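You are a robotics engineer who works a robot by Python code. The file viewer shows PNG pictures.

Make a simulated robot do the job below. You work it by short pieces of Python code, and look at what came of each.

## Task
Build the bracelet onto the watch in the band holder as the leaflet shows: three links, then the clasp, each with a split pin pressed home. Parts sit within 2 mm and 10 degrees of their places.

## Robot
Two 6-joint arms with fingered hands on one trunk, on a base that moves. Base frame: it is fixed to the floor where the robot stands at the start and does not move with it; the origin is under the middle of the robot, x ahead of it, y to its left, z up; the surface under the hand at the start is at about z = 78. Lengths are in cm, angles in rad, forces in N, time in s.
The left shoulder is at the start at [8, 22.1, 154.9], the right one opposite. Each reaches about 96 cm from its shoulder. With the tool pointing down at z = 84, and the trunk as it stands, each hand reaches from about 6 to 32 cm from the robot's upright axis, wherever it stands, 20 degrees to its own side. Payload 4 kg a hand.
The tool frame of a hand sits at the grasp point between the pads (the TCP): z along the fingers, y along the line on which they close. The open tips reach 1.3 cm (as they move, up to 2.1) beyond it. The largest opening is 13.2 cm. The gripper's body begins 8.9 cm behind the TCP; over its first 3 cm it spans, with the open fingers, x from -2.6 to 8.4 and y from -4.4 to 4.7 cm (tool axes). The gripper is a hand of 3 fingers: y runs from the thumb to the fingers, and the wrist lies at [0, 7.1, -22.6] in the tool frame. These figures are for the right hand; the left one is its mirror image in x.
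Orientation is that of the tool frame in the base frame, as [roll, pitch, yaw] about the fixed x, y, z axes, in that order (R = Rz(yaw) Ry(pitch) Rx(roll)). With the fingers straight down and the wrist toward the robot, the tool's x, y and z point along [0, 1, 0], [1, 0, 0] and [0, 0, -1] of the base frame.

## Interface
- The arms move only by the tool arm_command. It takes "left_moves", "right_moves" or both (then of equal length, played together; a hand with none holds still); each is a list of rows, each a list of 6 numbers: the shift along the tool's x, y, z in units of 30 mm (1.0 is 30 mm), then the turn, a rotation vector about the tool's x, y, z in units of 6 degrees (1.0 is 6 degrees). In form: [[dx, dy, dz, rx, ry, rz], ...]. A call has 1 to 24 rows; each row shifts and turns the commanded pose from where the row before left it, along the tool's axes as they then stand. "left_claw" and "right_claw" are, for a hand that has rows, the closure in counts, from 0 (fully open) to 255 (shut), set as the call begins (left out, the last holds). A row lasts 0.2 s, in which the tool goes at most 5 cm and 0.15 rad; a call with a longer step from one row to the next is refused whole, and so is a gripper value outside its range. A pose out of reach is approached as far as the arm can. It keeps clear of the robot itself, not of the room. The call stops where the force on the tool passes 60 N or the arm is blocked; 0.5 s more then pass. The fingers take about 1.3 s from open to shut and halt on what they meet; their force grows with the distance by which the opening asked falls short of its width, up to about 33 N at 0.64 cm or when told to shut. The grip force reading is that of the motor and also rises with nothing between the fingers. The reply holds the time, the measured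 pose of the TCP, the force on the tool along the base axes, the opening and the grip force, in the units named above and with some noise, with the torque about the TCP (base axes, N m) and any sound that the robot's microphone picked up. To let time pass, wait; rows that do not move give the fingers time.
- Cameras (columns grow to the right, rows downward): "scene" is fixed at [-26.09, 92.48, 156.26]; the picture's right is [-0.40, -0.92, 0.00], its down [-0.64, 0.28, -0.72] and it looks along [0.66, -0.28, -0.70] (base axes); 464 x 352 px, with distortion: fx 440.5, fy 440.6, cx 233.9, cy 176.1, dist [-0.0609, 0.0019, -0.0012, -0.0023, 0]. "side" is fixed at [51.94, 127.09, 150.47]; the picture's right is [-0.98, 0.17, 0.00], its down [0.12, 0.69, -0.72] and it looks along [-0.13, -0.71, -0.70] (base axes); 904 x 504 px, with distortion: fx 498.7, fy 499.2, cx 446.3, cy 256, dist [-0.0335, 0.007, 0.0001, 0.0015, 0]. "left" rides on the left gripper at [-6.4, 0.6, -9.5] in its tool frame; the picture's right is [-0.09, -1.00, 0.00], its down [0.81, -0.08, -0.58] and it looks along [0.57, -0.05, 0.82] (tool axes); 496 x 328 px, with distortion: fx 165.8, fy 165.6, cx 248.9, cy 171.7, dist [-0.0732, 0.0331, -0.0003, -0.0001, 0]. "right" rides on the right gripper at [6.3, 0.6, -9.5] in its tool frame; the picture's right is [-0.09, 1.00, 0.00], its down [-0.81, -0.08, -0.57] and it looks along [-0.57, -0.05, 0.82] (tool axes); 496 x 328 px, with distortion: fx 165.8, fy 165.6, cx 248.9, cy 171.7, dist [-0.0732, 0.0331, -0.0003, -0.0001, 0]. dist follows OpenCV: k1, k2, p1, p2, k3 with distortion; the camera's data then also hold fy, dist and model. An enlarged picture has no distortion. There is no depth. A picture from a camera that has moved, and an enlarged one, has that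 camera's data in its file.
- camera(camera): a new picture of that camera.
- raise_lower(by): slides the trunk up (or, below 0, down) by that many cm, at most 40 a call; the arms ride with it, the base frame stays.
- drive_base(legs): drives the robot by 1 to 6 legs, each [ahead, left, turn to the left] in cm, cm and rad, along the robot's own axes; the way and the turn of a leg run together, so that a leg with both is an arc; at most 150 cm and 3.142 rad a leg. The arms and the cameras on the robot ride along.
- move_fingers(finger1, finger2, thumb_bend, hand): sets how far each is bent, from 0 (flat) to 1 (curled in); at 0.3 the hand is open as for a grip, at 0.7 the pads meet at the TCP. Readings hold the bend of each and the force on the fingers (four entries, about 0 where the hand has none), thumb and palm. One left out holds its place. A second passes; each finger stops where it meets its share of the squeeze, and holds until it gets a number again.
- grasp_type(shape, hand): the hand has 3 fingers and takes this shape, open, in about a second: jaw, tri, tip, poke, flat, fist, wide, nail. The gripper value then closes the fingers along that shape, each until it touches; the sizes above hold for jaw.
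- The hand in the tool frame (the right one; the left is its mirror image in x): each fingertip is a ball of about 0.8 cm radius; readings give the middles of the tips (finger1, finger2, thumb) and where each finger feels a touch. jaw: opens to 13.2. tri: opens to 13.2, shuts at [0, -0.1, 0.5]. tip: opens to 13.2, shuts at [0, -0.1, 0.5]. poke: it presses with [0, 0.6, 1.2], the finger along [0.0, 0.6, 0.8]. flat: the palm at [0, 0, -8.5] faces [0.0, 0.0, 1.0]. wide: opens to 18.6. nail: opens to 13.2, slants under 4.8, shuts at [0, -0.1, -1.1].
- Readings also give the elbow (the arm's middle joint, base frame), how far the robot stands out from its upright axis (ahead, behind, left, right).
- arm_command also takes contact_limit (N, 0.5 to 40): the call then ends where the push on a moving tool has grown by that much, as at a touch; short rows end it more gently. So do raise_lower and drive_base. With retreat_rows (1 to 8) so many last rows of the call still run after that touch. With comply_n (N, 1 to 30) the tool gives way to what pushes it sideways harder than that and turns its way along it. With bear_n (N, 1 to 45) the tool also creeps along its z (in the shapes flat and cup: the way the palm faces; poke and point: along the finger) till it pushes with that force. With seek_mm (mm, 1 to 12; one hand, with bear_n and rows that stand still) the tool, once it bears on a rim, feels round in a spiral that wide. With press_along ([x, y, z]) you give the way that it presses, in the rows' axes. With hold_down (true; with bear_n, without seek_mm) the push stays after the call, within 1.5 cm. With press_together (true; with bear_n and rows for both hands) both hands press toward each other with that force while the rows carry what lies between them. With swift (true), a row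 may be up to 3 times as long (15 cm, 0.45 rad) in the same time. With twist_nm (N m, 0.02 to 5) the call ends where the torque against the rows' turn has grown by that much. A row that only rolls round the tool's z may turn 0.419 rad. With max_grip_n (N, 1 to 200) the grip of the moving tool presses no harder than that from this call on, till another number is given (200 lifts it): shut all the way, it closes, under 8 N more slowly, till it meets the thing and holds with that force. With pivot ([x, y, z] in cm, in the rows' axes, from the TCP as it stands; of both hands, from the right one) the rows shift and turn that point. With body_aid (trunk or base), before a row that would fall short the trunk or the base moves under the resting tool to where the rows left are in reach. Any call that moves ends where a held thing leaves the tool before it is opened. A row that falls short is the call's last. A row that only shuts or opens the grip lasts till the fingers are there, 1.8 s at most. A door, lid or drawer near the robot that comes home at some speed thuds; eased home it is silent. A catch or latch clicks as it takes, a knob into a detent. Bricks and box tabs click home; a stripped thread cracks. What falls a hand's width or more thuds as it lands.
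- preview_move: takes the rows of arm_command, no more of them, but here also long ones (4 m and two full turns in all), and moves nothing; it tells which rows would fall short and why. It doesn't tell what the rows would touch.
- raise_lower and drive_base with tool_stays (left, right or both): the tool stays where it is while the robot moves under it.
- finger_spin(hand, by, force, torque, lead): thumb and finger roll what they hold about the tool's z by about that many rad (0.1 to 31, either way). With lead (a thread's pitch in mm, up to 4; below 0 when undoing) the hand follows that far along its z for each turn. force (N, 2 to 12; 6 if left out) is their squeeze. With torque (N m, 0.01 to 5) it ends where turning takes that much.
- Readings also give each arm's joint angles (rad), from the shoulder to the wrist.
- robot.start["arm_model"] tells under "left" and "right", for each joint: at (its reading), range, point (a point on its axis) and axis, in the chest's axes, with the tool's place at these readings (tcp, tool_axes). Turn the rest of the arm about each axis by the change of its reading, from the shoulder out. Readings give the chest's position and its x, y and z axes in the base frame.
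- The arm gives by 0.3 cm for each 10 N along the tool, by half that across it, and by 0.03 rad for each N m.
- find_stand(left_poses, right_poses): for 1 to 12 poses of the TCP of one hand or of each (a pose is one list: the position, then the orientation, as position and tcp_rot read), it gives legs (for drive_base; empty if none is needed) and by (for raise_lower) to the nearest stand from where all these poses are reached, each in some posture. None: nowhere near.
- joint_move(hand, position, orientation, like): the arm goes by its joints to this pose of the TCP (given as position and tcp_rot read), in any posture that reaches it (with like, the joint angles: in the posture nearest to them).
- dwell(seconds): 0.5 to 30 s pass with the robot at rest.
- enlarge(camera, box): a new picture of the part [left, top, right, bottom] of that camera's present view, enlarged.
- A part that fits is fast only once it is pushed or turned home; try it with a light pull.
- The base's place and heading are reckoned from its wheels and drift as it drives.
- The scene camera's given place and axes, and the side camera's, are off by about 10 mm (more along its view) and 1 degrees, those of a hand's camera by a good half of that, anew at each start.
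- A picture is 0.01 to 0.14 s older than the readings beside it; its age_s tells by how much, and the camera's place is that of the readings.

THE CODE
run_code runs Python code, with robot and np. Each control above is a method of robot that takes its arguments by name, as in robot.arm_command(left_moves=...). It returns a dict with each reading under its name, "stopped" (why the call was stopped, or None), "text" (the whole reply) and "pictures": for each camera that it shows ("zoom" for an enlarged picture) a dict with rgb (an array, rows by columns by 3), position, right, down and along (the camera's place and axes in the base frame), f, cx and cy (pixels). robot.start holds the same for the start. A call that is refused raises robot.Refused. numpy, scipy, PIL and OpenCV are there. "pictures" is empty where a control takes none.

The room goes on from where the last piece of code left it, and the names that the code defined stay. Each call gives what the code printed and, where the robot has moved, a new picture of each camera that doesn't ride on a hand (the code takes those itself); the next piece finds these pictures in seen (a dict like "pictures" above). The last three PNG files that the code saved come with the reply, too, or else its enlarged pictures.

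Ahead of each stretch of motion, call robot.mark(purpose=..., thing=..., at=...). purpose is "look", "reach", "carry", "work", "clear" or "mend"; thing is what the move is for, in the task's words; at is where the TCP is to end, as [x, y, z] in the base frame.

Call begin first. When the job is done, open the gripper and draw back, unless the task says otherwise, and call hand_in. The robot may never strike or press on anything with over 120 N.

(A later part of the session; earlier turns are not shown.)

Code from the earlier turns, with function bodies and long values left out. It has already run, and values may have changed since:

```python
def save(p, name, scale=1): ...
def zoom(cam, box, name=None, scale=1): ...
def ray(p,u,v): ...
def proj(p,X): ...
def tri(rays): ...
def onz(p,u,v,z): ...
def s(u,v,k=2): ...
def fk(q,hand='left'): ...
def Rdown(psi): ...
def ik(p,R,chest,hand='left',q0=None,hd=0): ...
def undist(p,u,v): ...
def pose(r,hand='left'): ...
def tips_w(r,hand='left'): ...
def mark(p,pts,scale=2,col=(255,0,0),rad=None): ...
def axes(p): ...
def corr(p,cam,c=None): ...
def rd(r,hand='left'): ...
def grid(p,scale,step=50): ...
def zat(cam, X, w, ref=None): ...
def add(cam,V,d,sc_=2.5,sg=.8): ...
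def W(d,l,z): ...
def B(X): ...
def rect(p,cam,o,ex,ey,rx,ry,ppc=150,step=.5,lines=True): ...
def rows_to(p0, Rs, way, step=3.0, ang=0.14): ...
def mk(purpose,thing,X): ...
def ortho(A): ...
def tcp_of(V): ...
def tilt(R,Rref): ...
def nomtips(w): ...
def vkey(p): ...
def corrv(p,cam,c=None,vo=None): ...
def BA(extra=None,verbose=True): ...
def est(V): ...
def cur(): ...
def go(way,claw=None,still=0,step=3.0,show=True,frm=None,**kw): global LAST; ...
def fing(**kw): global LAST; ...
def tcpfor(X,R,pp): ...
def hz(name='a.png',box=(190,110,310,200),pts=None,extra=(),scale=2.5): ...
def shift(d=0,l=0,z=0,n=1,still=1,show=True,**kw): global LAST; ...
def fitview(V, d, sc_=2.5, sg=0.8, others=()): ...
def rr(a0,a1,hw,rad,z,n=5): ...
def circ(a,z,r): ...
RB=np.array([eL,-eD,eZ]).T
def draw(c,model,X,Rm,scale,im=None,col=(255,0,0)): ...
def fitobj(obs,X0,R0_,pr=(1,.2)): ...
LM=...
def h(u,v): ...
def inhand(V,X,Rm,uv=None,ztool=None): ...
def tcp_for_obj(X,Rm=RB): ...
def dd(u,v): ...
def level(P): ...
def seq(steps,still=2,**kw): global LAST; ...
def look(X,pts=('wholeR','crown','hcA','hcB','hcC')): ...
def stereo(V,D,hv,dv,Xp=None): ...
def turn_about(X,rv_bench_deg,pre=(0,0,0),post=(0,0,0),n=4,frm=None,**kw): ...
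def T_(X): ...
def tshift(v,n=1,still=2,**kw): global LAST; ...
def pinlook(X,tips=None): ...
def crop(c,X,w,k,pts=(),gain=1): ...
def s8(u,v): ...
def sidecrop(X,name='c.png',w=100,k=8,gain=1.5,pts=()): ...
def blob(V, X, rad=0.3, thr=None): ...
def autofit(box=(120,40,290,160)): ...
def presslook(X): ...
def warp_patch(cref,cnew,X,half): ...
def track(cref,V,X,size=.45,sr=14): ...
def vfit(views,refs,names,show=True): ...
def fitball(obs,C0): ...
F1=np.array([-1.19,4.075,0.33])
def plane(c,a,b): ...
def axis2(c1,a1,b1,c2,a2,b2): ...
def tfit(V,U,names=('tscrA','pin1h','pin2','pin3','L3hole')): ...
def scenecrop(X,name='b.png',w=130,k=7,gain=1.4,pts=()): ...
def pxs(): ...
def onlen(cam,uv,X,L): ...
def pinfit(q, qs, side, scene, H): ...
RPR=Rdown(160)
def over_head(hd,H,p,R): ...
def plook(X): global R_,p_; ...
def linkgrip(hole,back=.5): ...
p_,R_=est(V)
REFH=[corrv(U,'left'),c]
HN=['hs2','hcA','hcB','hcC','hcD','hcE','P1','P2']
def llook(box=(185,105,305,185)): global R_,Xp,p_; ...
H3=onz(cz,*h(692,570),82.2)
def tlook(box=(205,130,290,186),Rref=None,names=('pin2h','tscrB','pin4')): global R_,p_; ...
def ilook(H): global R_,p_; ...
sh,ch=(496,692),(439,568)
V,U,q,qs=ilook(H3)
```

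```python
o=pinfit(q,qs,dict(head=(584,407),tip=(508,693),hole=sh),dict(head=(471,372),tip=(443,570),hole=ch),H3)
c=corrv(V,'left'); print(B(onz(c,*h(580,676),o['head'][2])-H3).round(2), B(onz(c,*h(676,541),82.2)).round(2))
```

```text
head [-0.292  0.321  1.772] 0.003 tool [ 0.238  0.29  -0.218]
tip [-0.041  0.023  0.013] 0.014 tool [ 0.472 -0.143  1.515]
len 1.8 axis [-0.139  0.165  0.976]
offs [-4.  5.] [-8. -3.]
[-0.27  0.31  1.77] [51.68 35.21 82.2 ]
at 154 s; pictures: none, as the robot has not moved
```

```python
C1=H3+W(-.93,.96,2.38); pt=C1-RPR@F1
mk('mend','pin 3',pt)
go([(p_+W(0,0,.8),R_,1),(p_+W(0,0,2.05),R_,1),(pt+W(-.1,.1,.75),RPR,3),(pt,RPR,1)],still=2,frm=(p_,R_))
def plook(X):
    global p_,R_
    V=zoom('left',(135,85,245,158)); U=zoom('left',(20,0,270,165)); vfit([V,U],REFH,HN); p_,R_=est(V)
    save(mark(corrv(V,'left'),[p_+R_@F1],2.5,rad=.8),'a.png'); q=sidecrop(X,w=120,gain=1.5)
    print('tcp',B(p_).round(2),'ball',B(p_+R_@F1).round(2)); return V,U,q
V,U,q=plook(H3+W(0,0,1.2)); print(B(p_+R_@F1-H3).round(2)); qs=scenecrop(H3+W(0,0,.8),w=110,k=8)
```

```text
t 155.7 stop None bench [53.11 32.66 85.02] rot [3.14, 0.003, -1.925] F [0.4, 0.4, -0.1] w 4.1 g 0.0
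  tips [[-1.21, 4.18, 0.43], [1.22, 1.06, 0.61], [-0.01, -1.35, 0.47]] ff [0.0, 0.0, 0.1, 0.0, 0.1, 0.1] q [0.754, -0.009, 0.0, 1.642, 0.634, -1.326, 1.972]
vfit ['hcC', 'P1', 'P2', 'hcB', 'hcC', 'hcE', 'P1', 'P2'] off [-0.044 -0.041  0.128] rms 0.29
tcp [53.18 32.74 84.96] ball [50.58 36.09 84.64]
[-1.05  0.91  2.44]
at 156 s; pictures: scene, side, a.png, c.png, b.png
```

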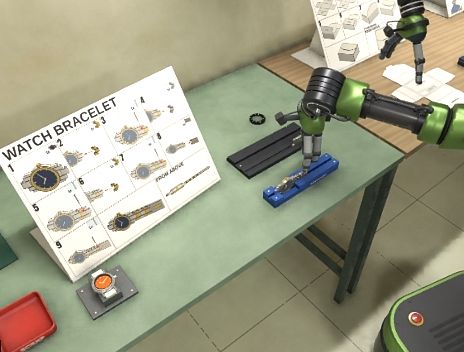

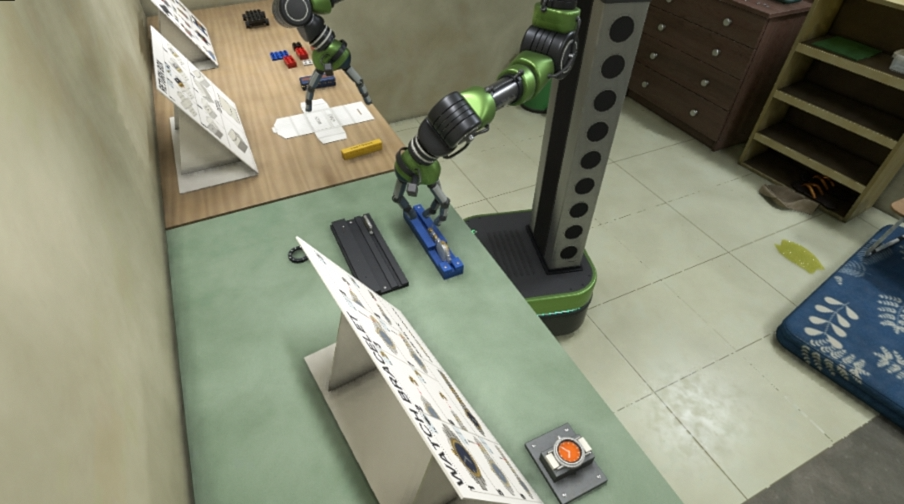

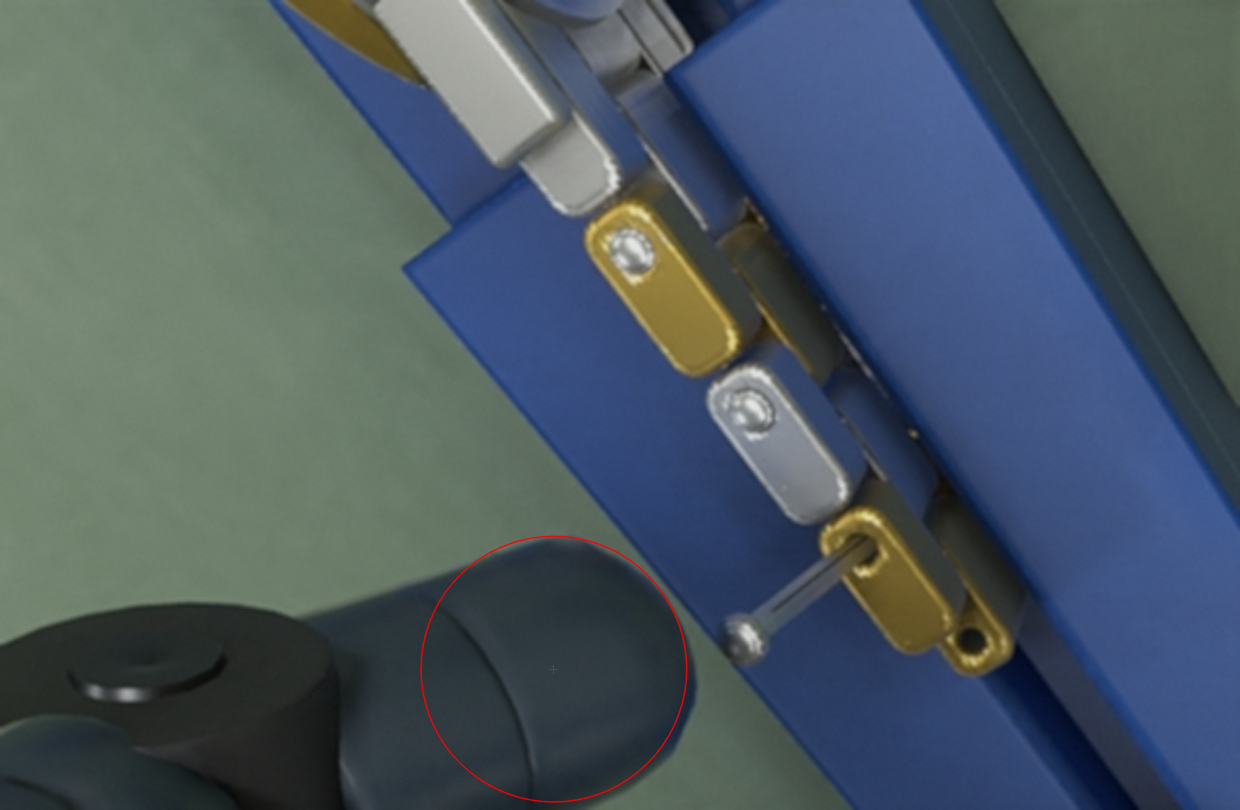

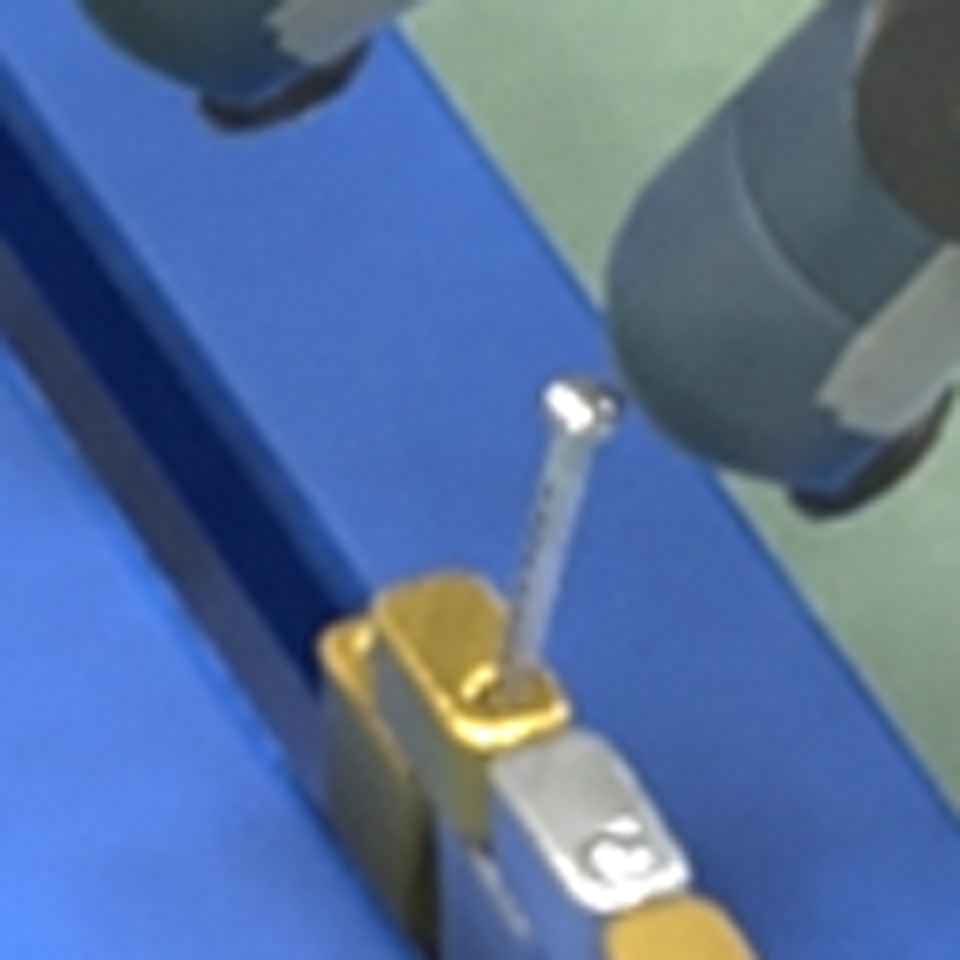

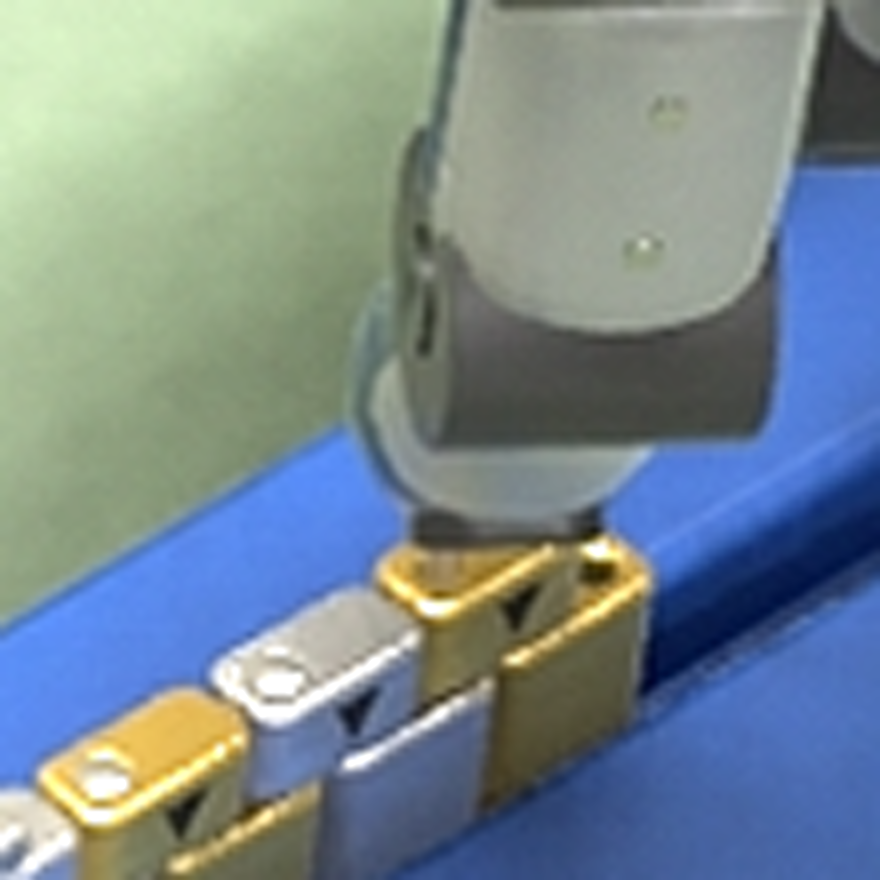

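```python
seq([(.21,-.09,-.04,1),(.36,-.37,-.02,5)],still=2)
V,U,q=plook(H3+W(0,0,1.2)); print(B(p_+R_@F1-H3).round(2)); qs=scenecrop(H3+W(0,0,.8),w=110,k=8)
```

```text
t 157.4 stop None bench [53.78 32.38 84.89] rot [3.141, 0.004, -1.922] F [0.0, 0.5, -0.2] w 4.1 g 0.0
  tips [[-1.21, 4.18, 0.43], [1.22, 1.06, 0.61], [-0.01, -1.35, 0.47]] ff [0.1, 0.0, 0.0, 0.1, 0.1, 0.0] q [0.742, 0.002, 0.0, 1.628, 0.63, -1.314, 1.981]
  meanF bench [-0.41 -0.02 -0.36]
   None []
vfit ['hcC', 'P1', 'P2', 'hcC', 'hcE', 'P1', 'P2'] off [ 0.062 -0.04  -0.038] rms 0.21
tcp [53.8  32.48 84.88] ball [51.19 35.83 84.55]
[-0.44  0.64  2.35]
at 157 s; pictures: scene, side, a.png, c.png, b.png
```

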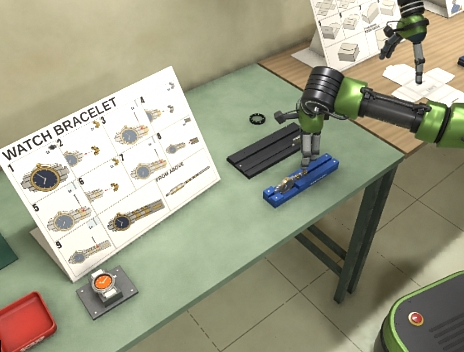

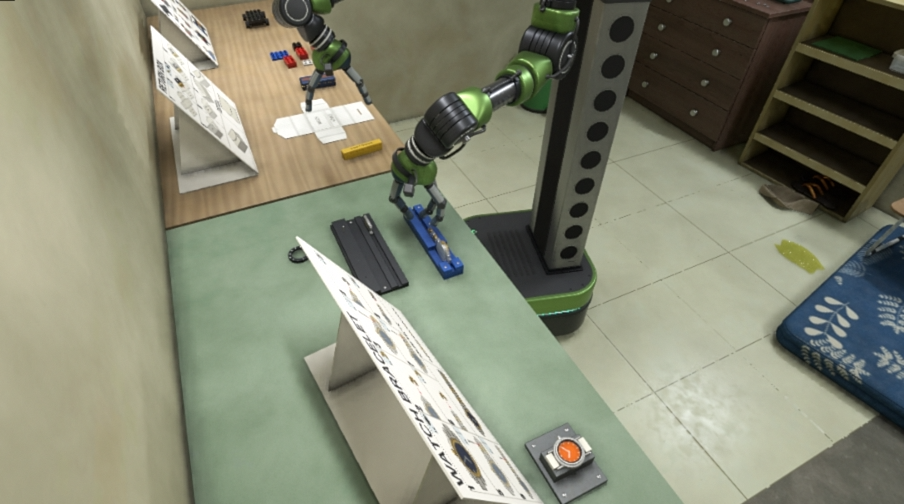

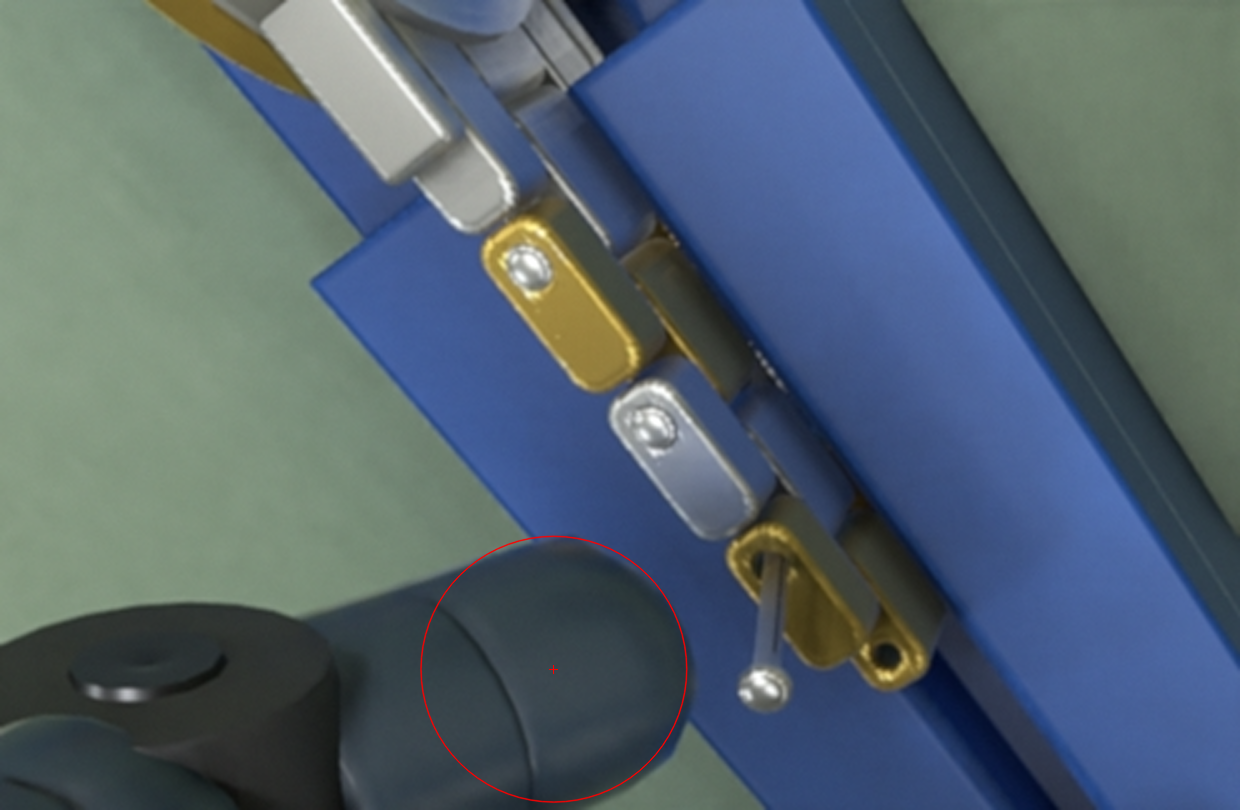

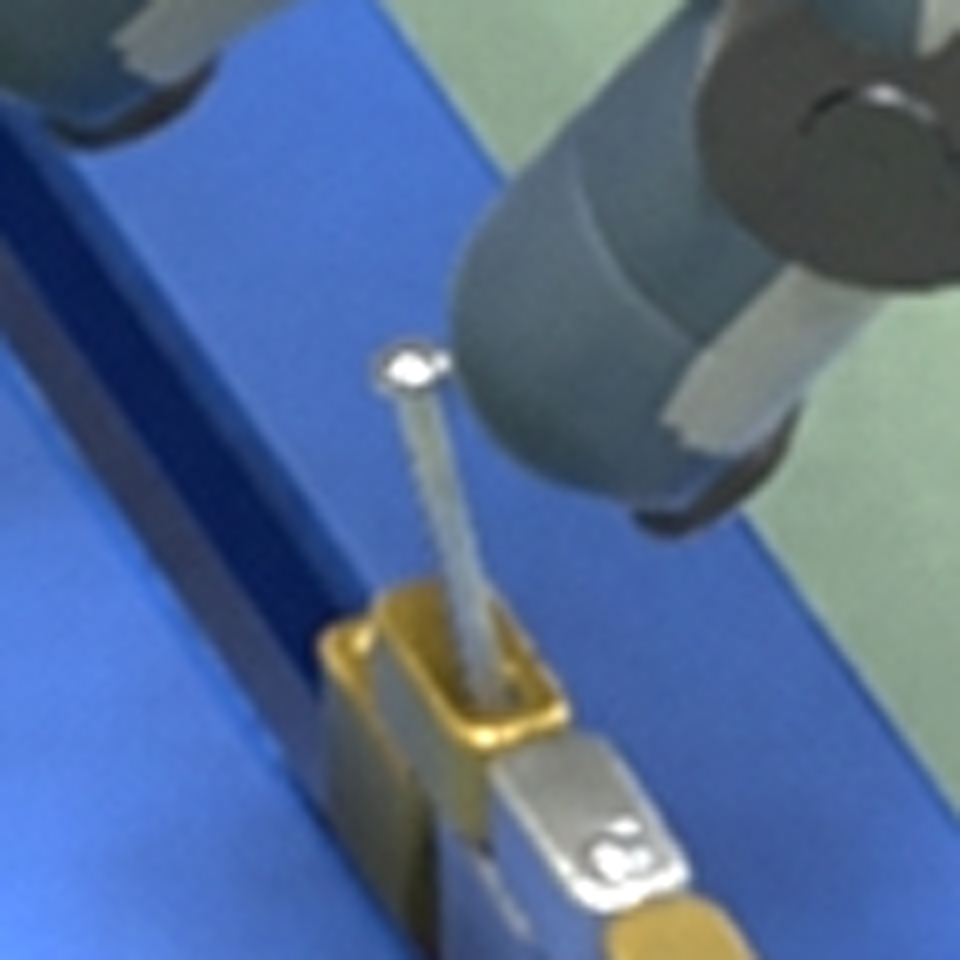

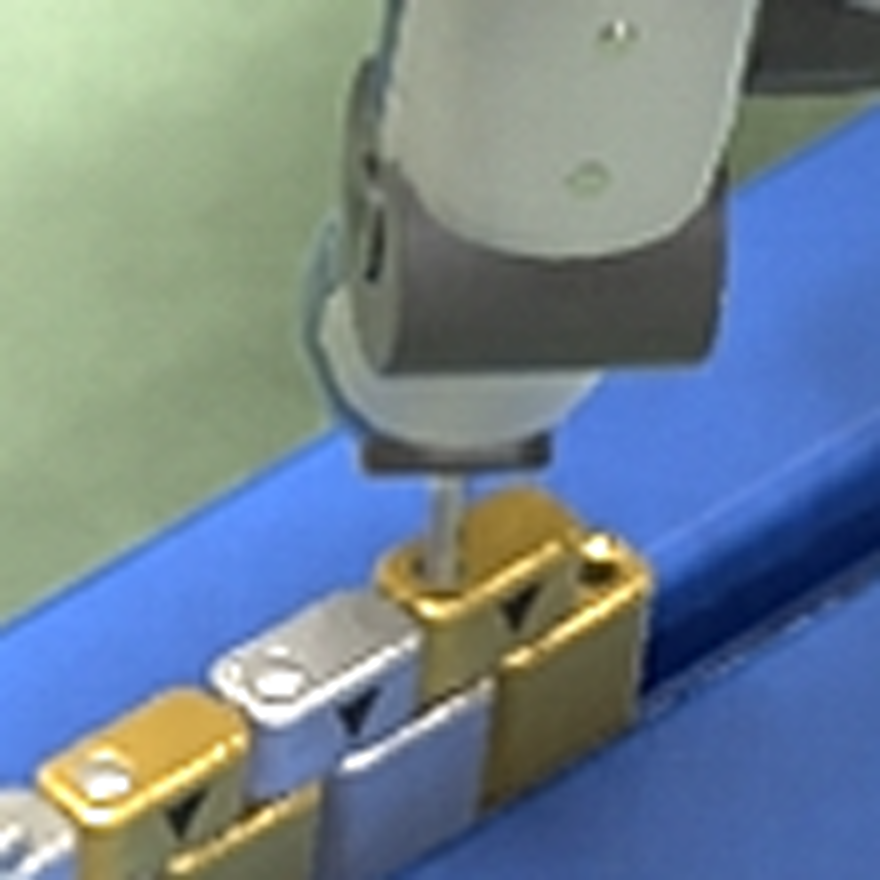

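```python
c=corrv(V,'left'); o1=proj(q,H3)-s8(*sh)
Hh,e=tri([ray(c,*h(765,689)),ray(q,*(s8(412,368)+o1))]); print('head',B(Hh-H3).round(3),e)
Mm,e=tri([ray(c,*h(775,562)),ray(q,*(s8(489,692)+o1))]); print('mouth',B(Mm-H3).round(3),e)
a=(Hh-Mm); print(B(a/np.linalg.norm(a)).round(3),np.linalg.norm(a))
print(B(onz(c,*h(774,564),82.2)).round(3),B(onz(c,*h(887,656),81.52)).round(3), B(onz(c,*h(653,428),82.21)).round(3))
Z=zoom('left',(182,122,227,152)); cz=corrv(Z,'left')
save(draw(cz,LM,W(51.58,35.195,82.2),RB,2.5,draw(cz,LM,W(51.585,36.39,82.2),RB,2.5)),'a.png')
```

```text
head [ 0.256 -0.27   1.735] [0.004317822222132943, 0.004317822222143083]
mouth [0.052 0.022 0.029] [0.009138547853087889, 0.009138547853104181]
[ 0.117 -0.168  0.979] 1.743384042231765
[51.659 35.194 82.2  ] [51.612 34.008 81.52 ] [51.583 36.389 82.21 ]
at 157 s; pictures: a.png
```

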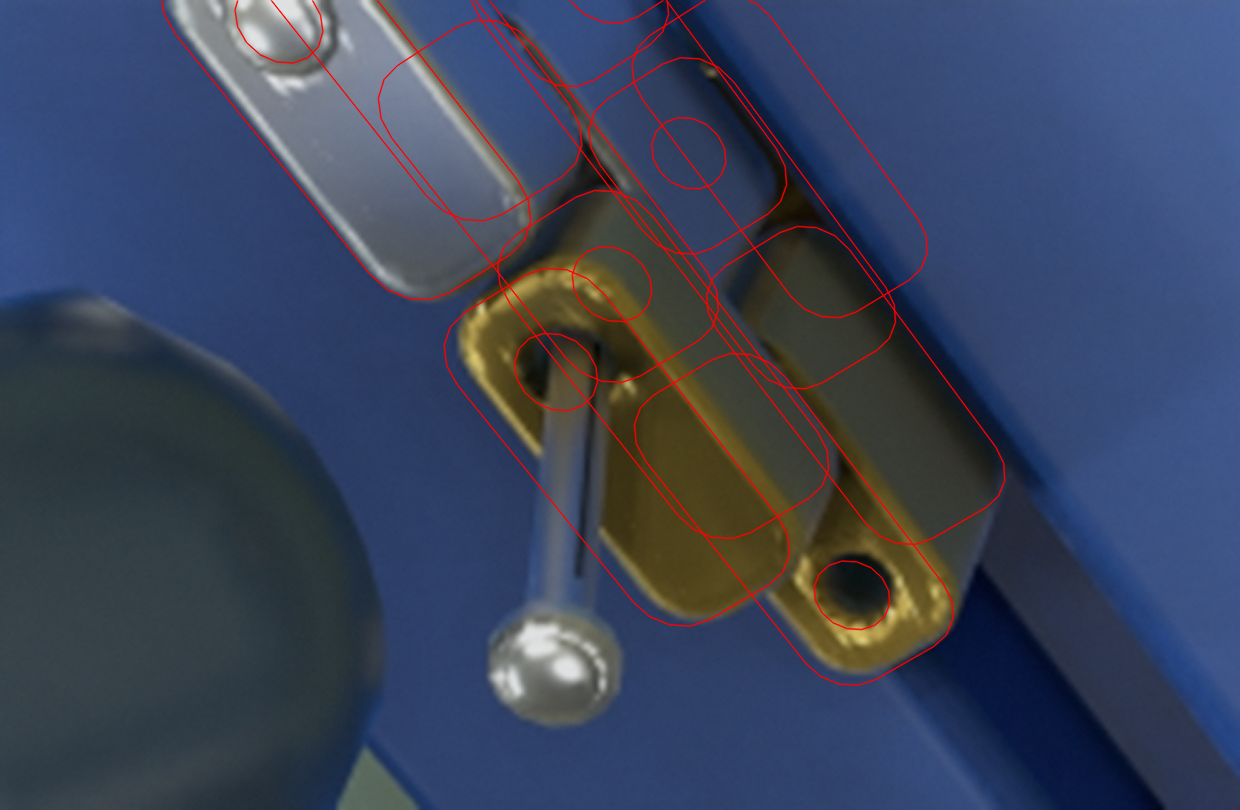

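```python
Cb=B(p_+R_@F1-H3); tg=np.array([.23,-.25,2.80]); d=tg-Cb
seq([(d[0]*.15,d[1]*.15,d[2]+.08,1),(d[0]*.85,d[1]*.85,-.08,3)],still=2)
V,U,q=plook(H3+W(0,0,1.2)); print(B(p_+R_@F1-H3).round(2)); qs=scenecrop(H3+W(0,0,.8),w=110,k=8)
```

```text
t 158.7 stop None bench [54.5  31.41 85.33] rot [3.141, 0.004, -1.922] F [-0.3, -0.3, 0.8] w 4.1 g 0.1
  tips [[-1.21, 4.18, 0.43], [1.22, 1.06, 0.61], [-0.01, -1.35, 0.47]] ff [0.0, 0.1, 0.0, 0.0, 0.0, 0.1] q [0.71, 0.005, 0.0, 1.637, 0.62, -1.307, 2.016]
  meanF bench [-0.05 -0.17  0.14]
   None []
vfit ['hcC', 'P1', 'P2', 'hcC', 'hcE', 'P1', 'P2'] off [ 0.092 -0.15  -0.038] rms 0.27
tcp [54.45 31.46 85.31] ball [51.84 34.81 84.98]
[ 0.21 -0.38  2.78]
at 159 s; pictures: scene, side, a.png, c.png, b.png
```

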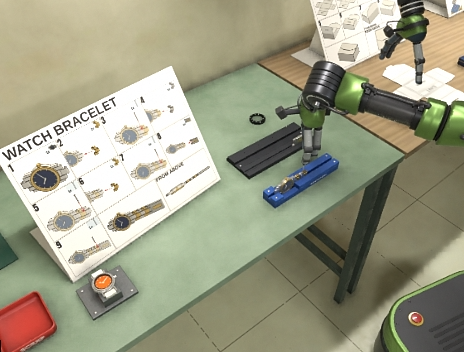

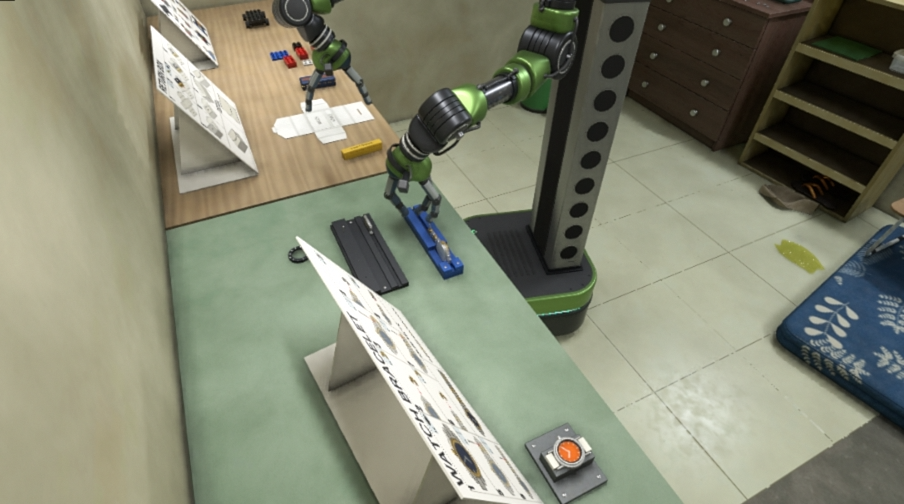

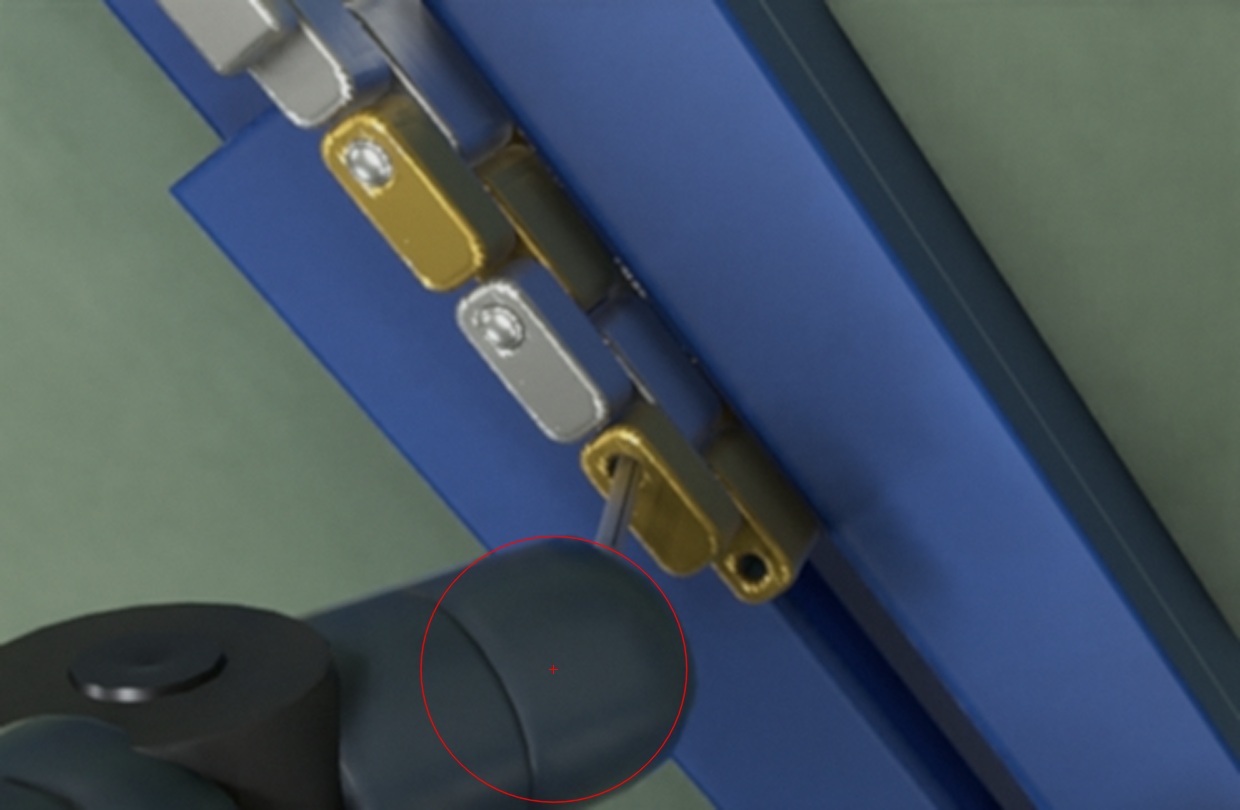

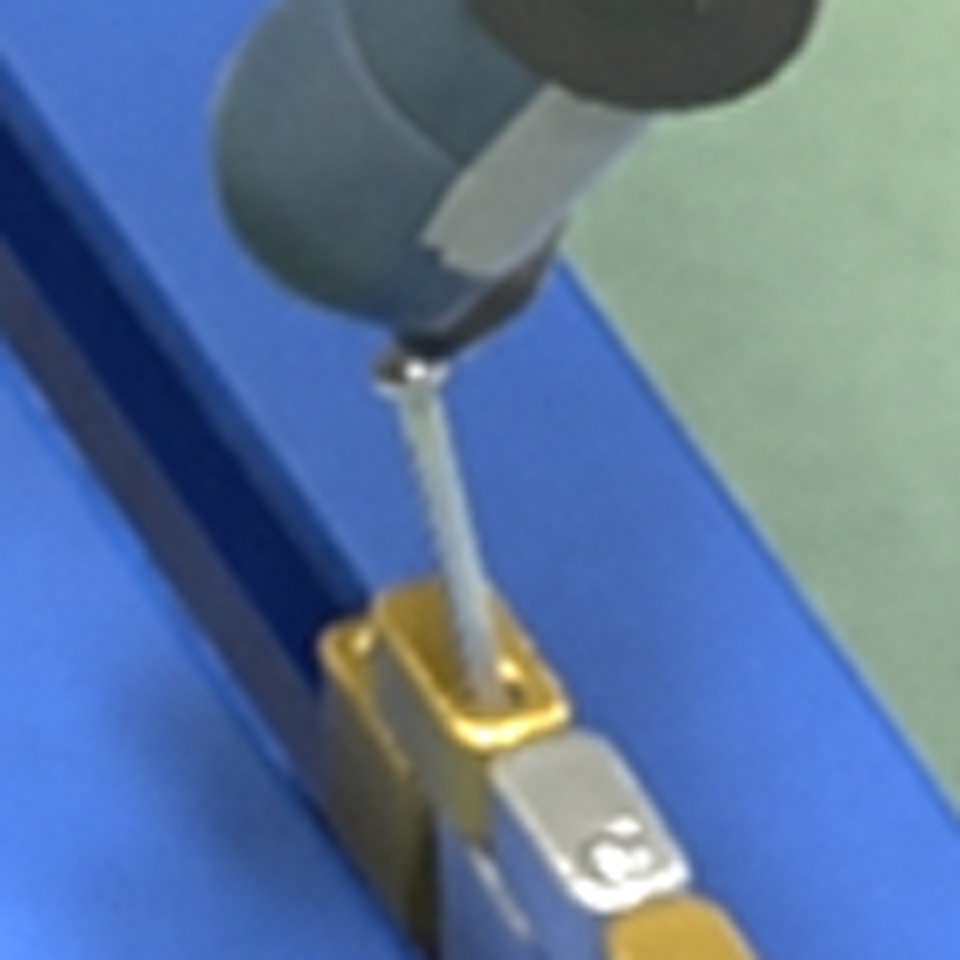

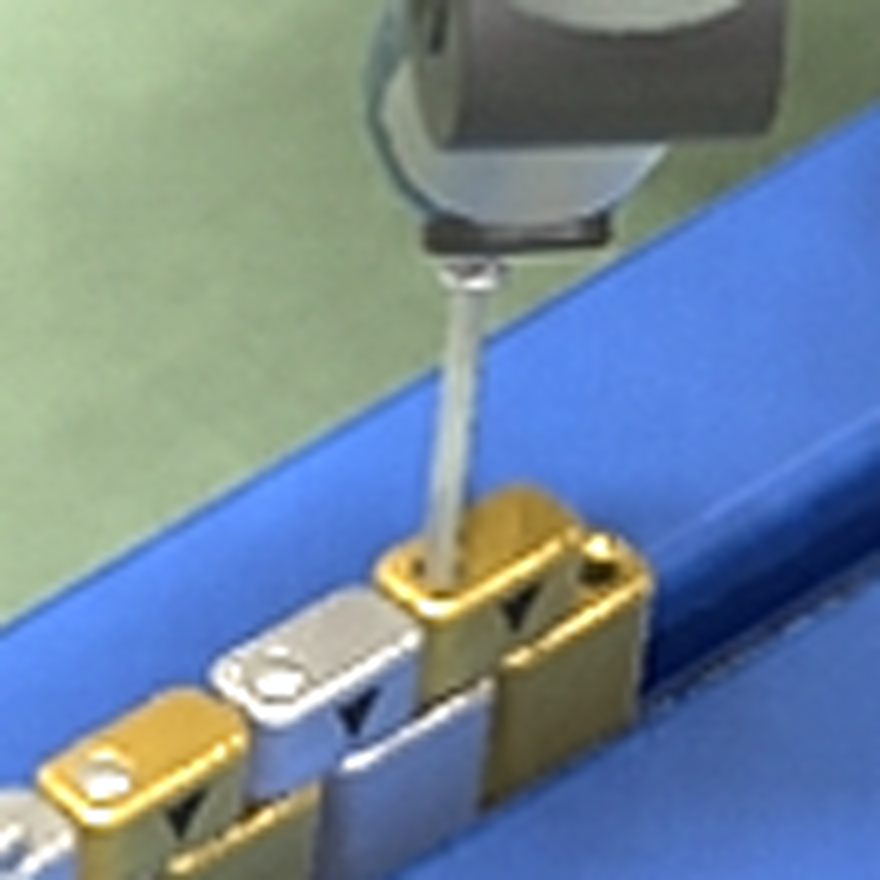

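```python
import inspect
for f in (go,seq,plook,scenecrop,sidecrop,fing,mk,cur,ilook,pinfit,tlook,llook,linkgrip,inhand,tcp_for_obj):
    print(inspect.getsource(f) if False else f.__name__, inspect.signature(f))
print(cur())
print(H3, F1)
V,U,q=plook(H3+np.array([0,0,1.2]))
```

```text
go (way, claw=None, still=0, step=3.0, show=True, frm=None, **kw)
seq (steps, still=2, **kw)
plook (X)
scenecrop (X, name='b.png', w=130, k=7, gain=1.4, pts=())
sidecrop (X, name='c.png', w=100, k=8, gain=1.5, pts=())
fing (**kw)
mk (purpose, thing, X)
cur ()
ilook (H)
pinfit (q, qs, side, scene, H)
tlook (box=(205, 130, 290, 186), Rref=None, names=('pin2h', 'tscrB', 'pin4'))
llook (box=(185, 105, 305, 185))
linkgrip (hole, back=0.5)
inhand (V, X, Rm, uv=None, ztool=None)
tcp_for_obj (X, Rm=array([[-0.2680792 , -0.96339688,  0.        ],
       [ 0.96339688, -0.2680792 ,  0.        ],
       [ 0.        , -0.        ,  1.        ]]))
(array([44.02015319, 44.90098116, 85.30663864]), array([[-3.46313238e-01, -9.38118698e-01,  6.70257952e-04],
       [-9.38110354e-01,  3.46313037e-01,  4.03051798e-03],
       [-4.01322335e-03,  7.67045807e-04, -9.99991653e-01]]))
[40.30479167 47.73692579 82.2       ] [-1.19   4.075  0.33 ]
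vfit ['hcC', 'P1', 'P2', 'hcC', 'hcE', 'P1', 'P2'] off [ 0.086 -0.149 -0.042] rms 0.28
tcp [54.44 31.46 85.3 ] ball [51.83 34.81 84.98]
at 159 s; pictures: a.png, c.png
```

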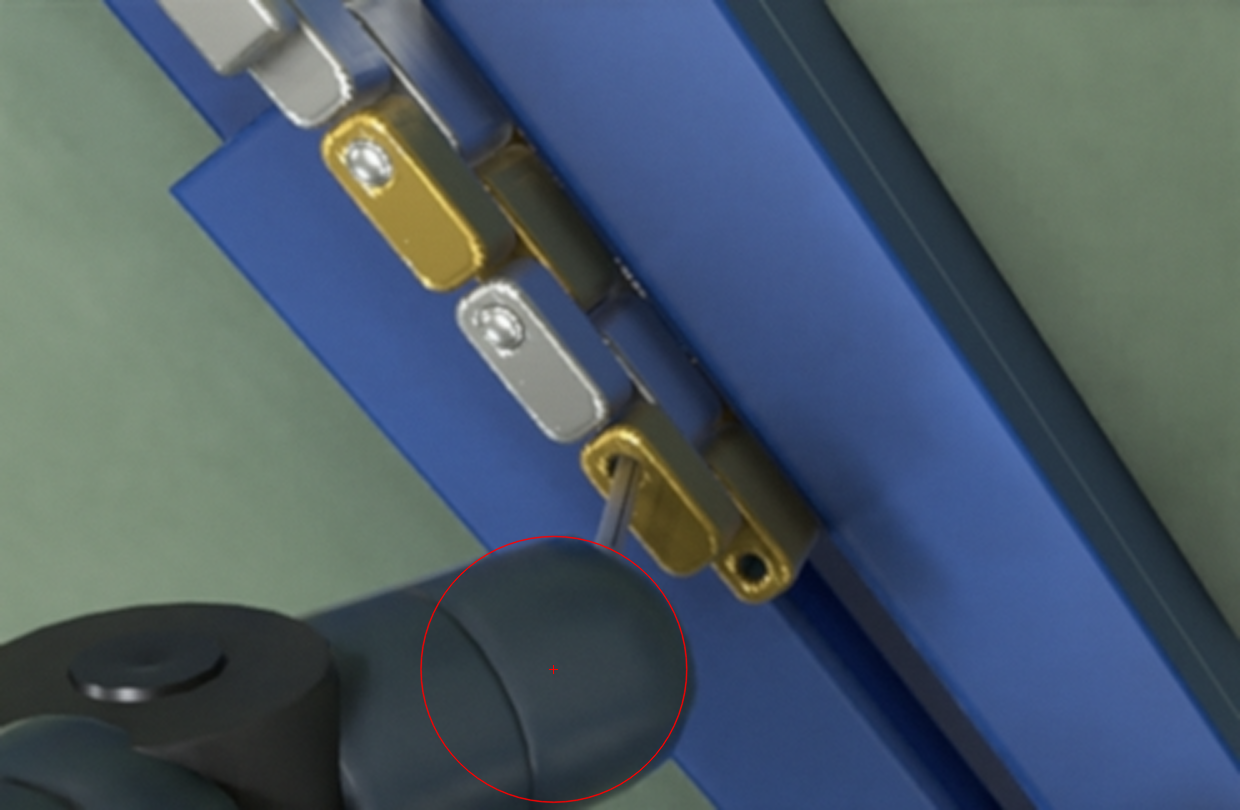

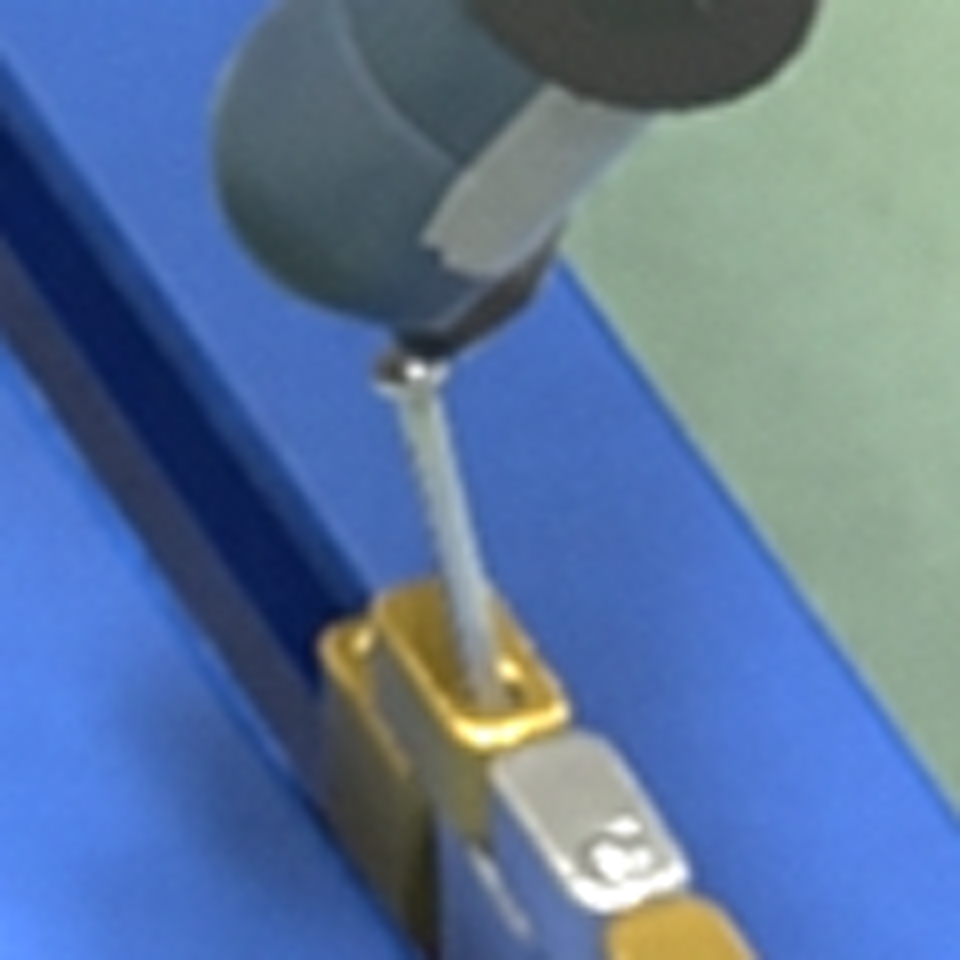

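```python
mk('mend','split pin 3',cur()[0]+np.array([0,0,-0.25]))
r=seq([(0.025,0.05,-0.03,1),(0.025,0.05,-0.04,1),(0,0,-0.05,1),(0,0,-0.05,1),(0,0,-0.05,1)],still=3)
V,U,q=plook(H3+np.array([0,0,1.2]))
qs=scenecrop(H3+np.array([0,0,1.2]))
```

```text
t 160.5 stop None bench [54.45 31.59 85.09] rot [3.141, 0.004, -1.922] F [-0.5, -0.6, -0.8] w 4.1 g 0.0
  tips [[-1.21, 4.18, 0.43], [1.22, 1.06, 0.61], [-0.01, -1.35, 0.47]] ff [0.0, 0.0, 0.0, 0.0, 0.0, 0.0] q [0.71, 0.009, 0.0, 1.628, 0.621, -1.302, 2.011]
  meanF bench [ 0.09  0.22 -0.12]
   None []
vfit ['P1', 'P2', 'hcC', 'hcE', 'P1', 'P2'] off [-0.116 -0.067 -0.076] rms 0.29
tcp [54.5  31.53 85.1 ] ball [51.9  34.88 84.78]
at 160 s; pictures: scene, side, a.png, c.png, b.png
```

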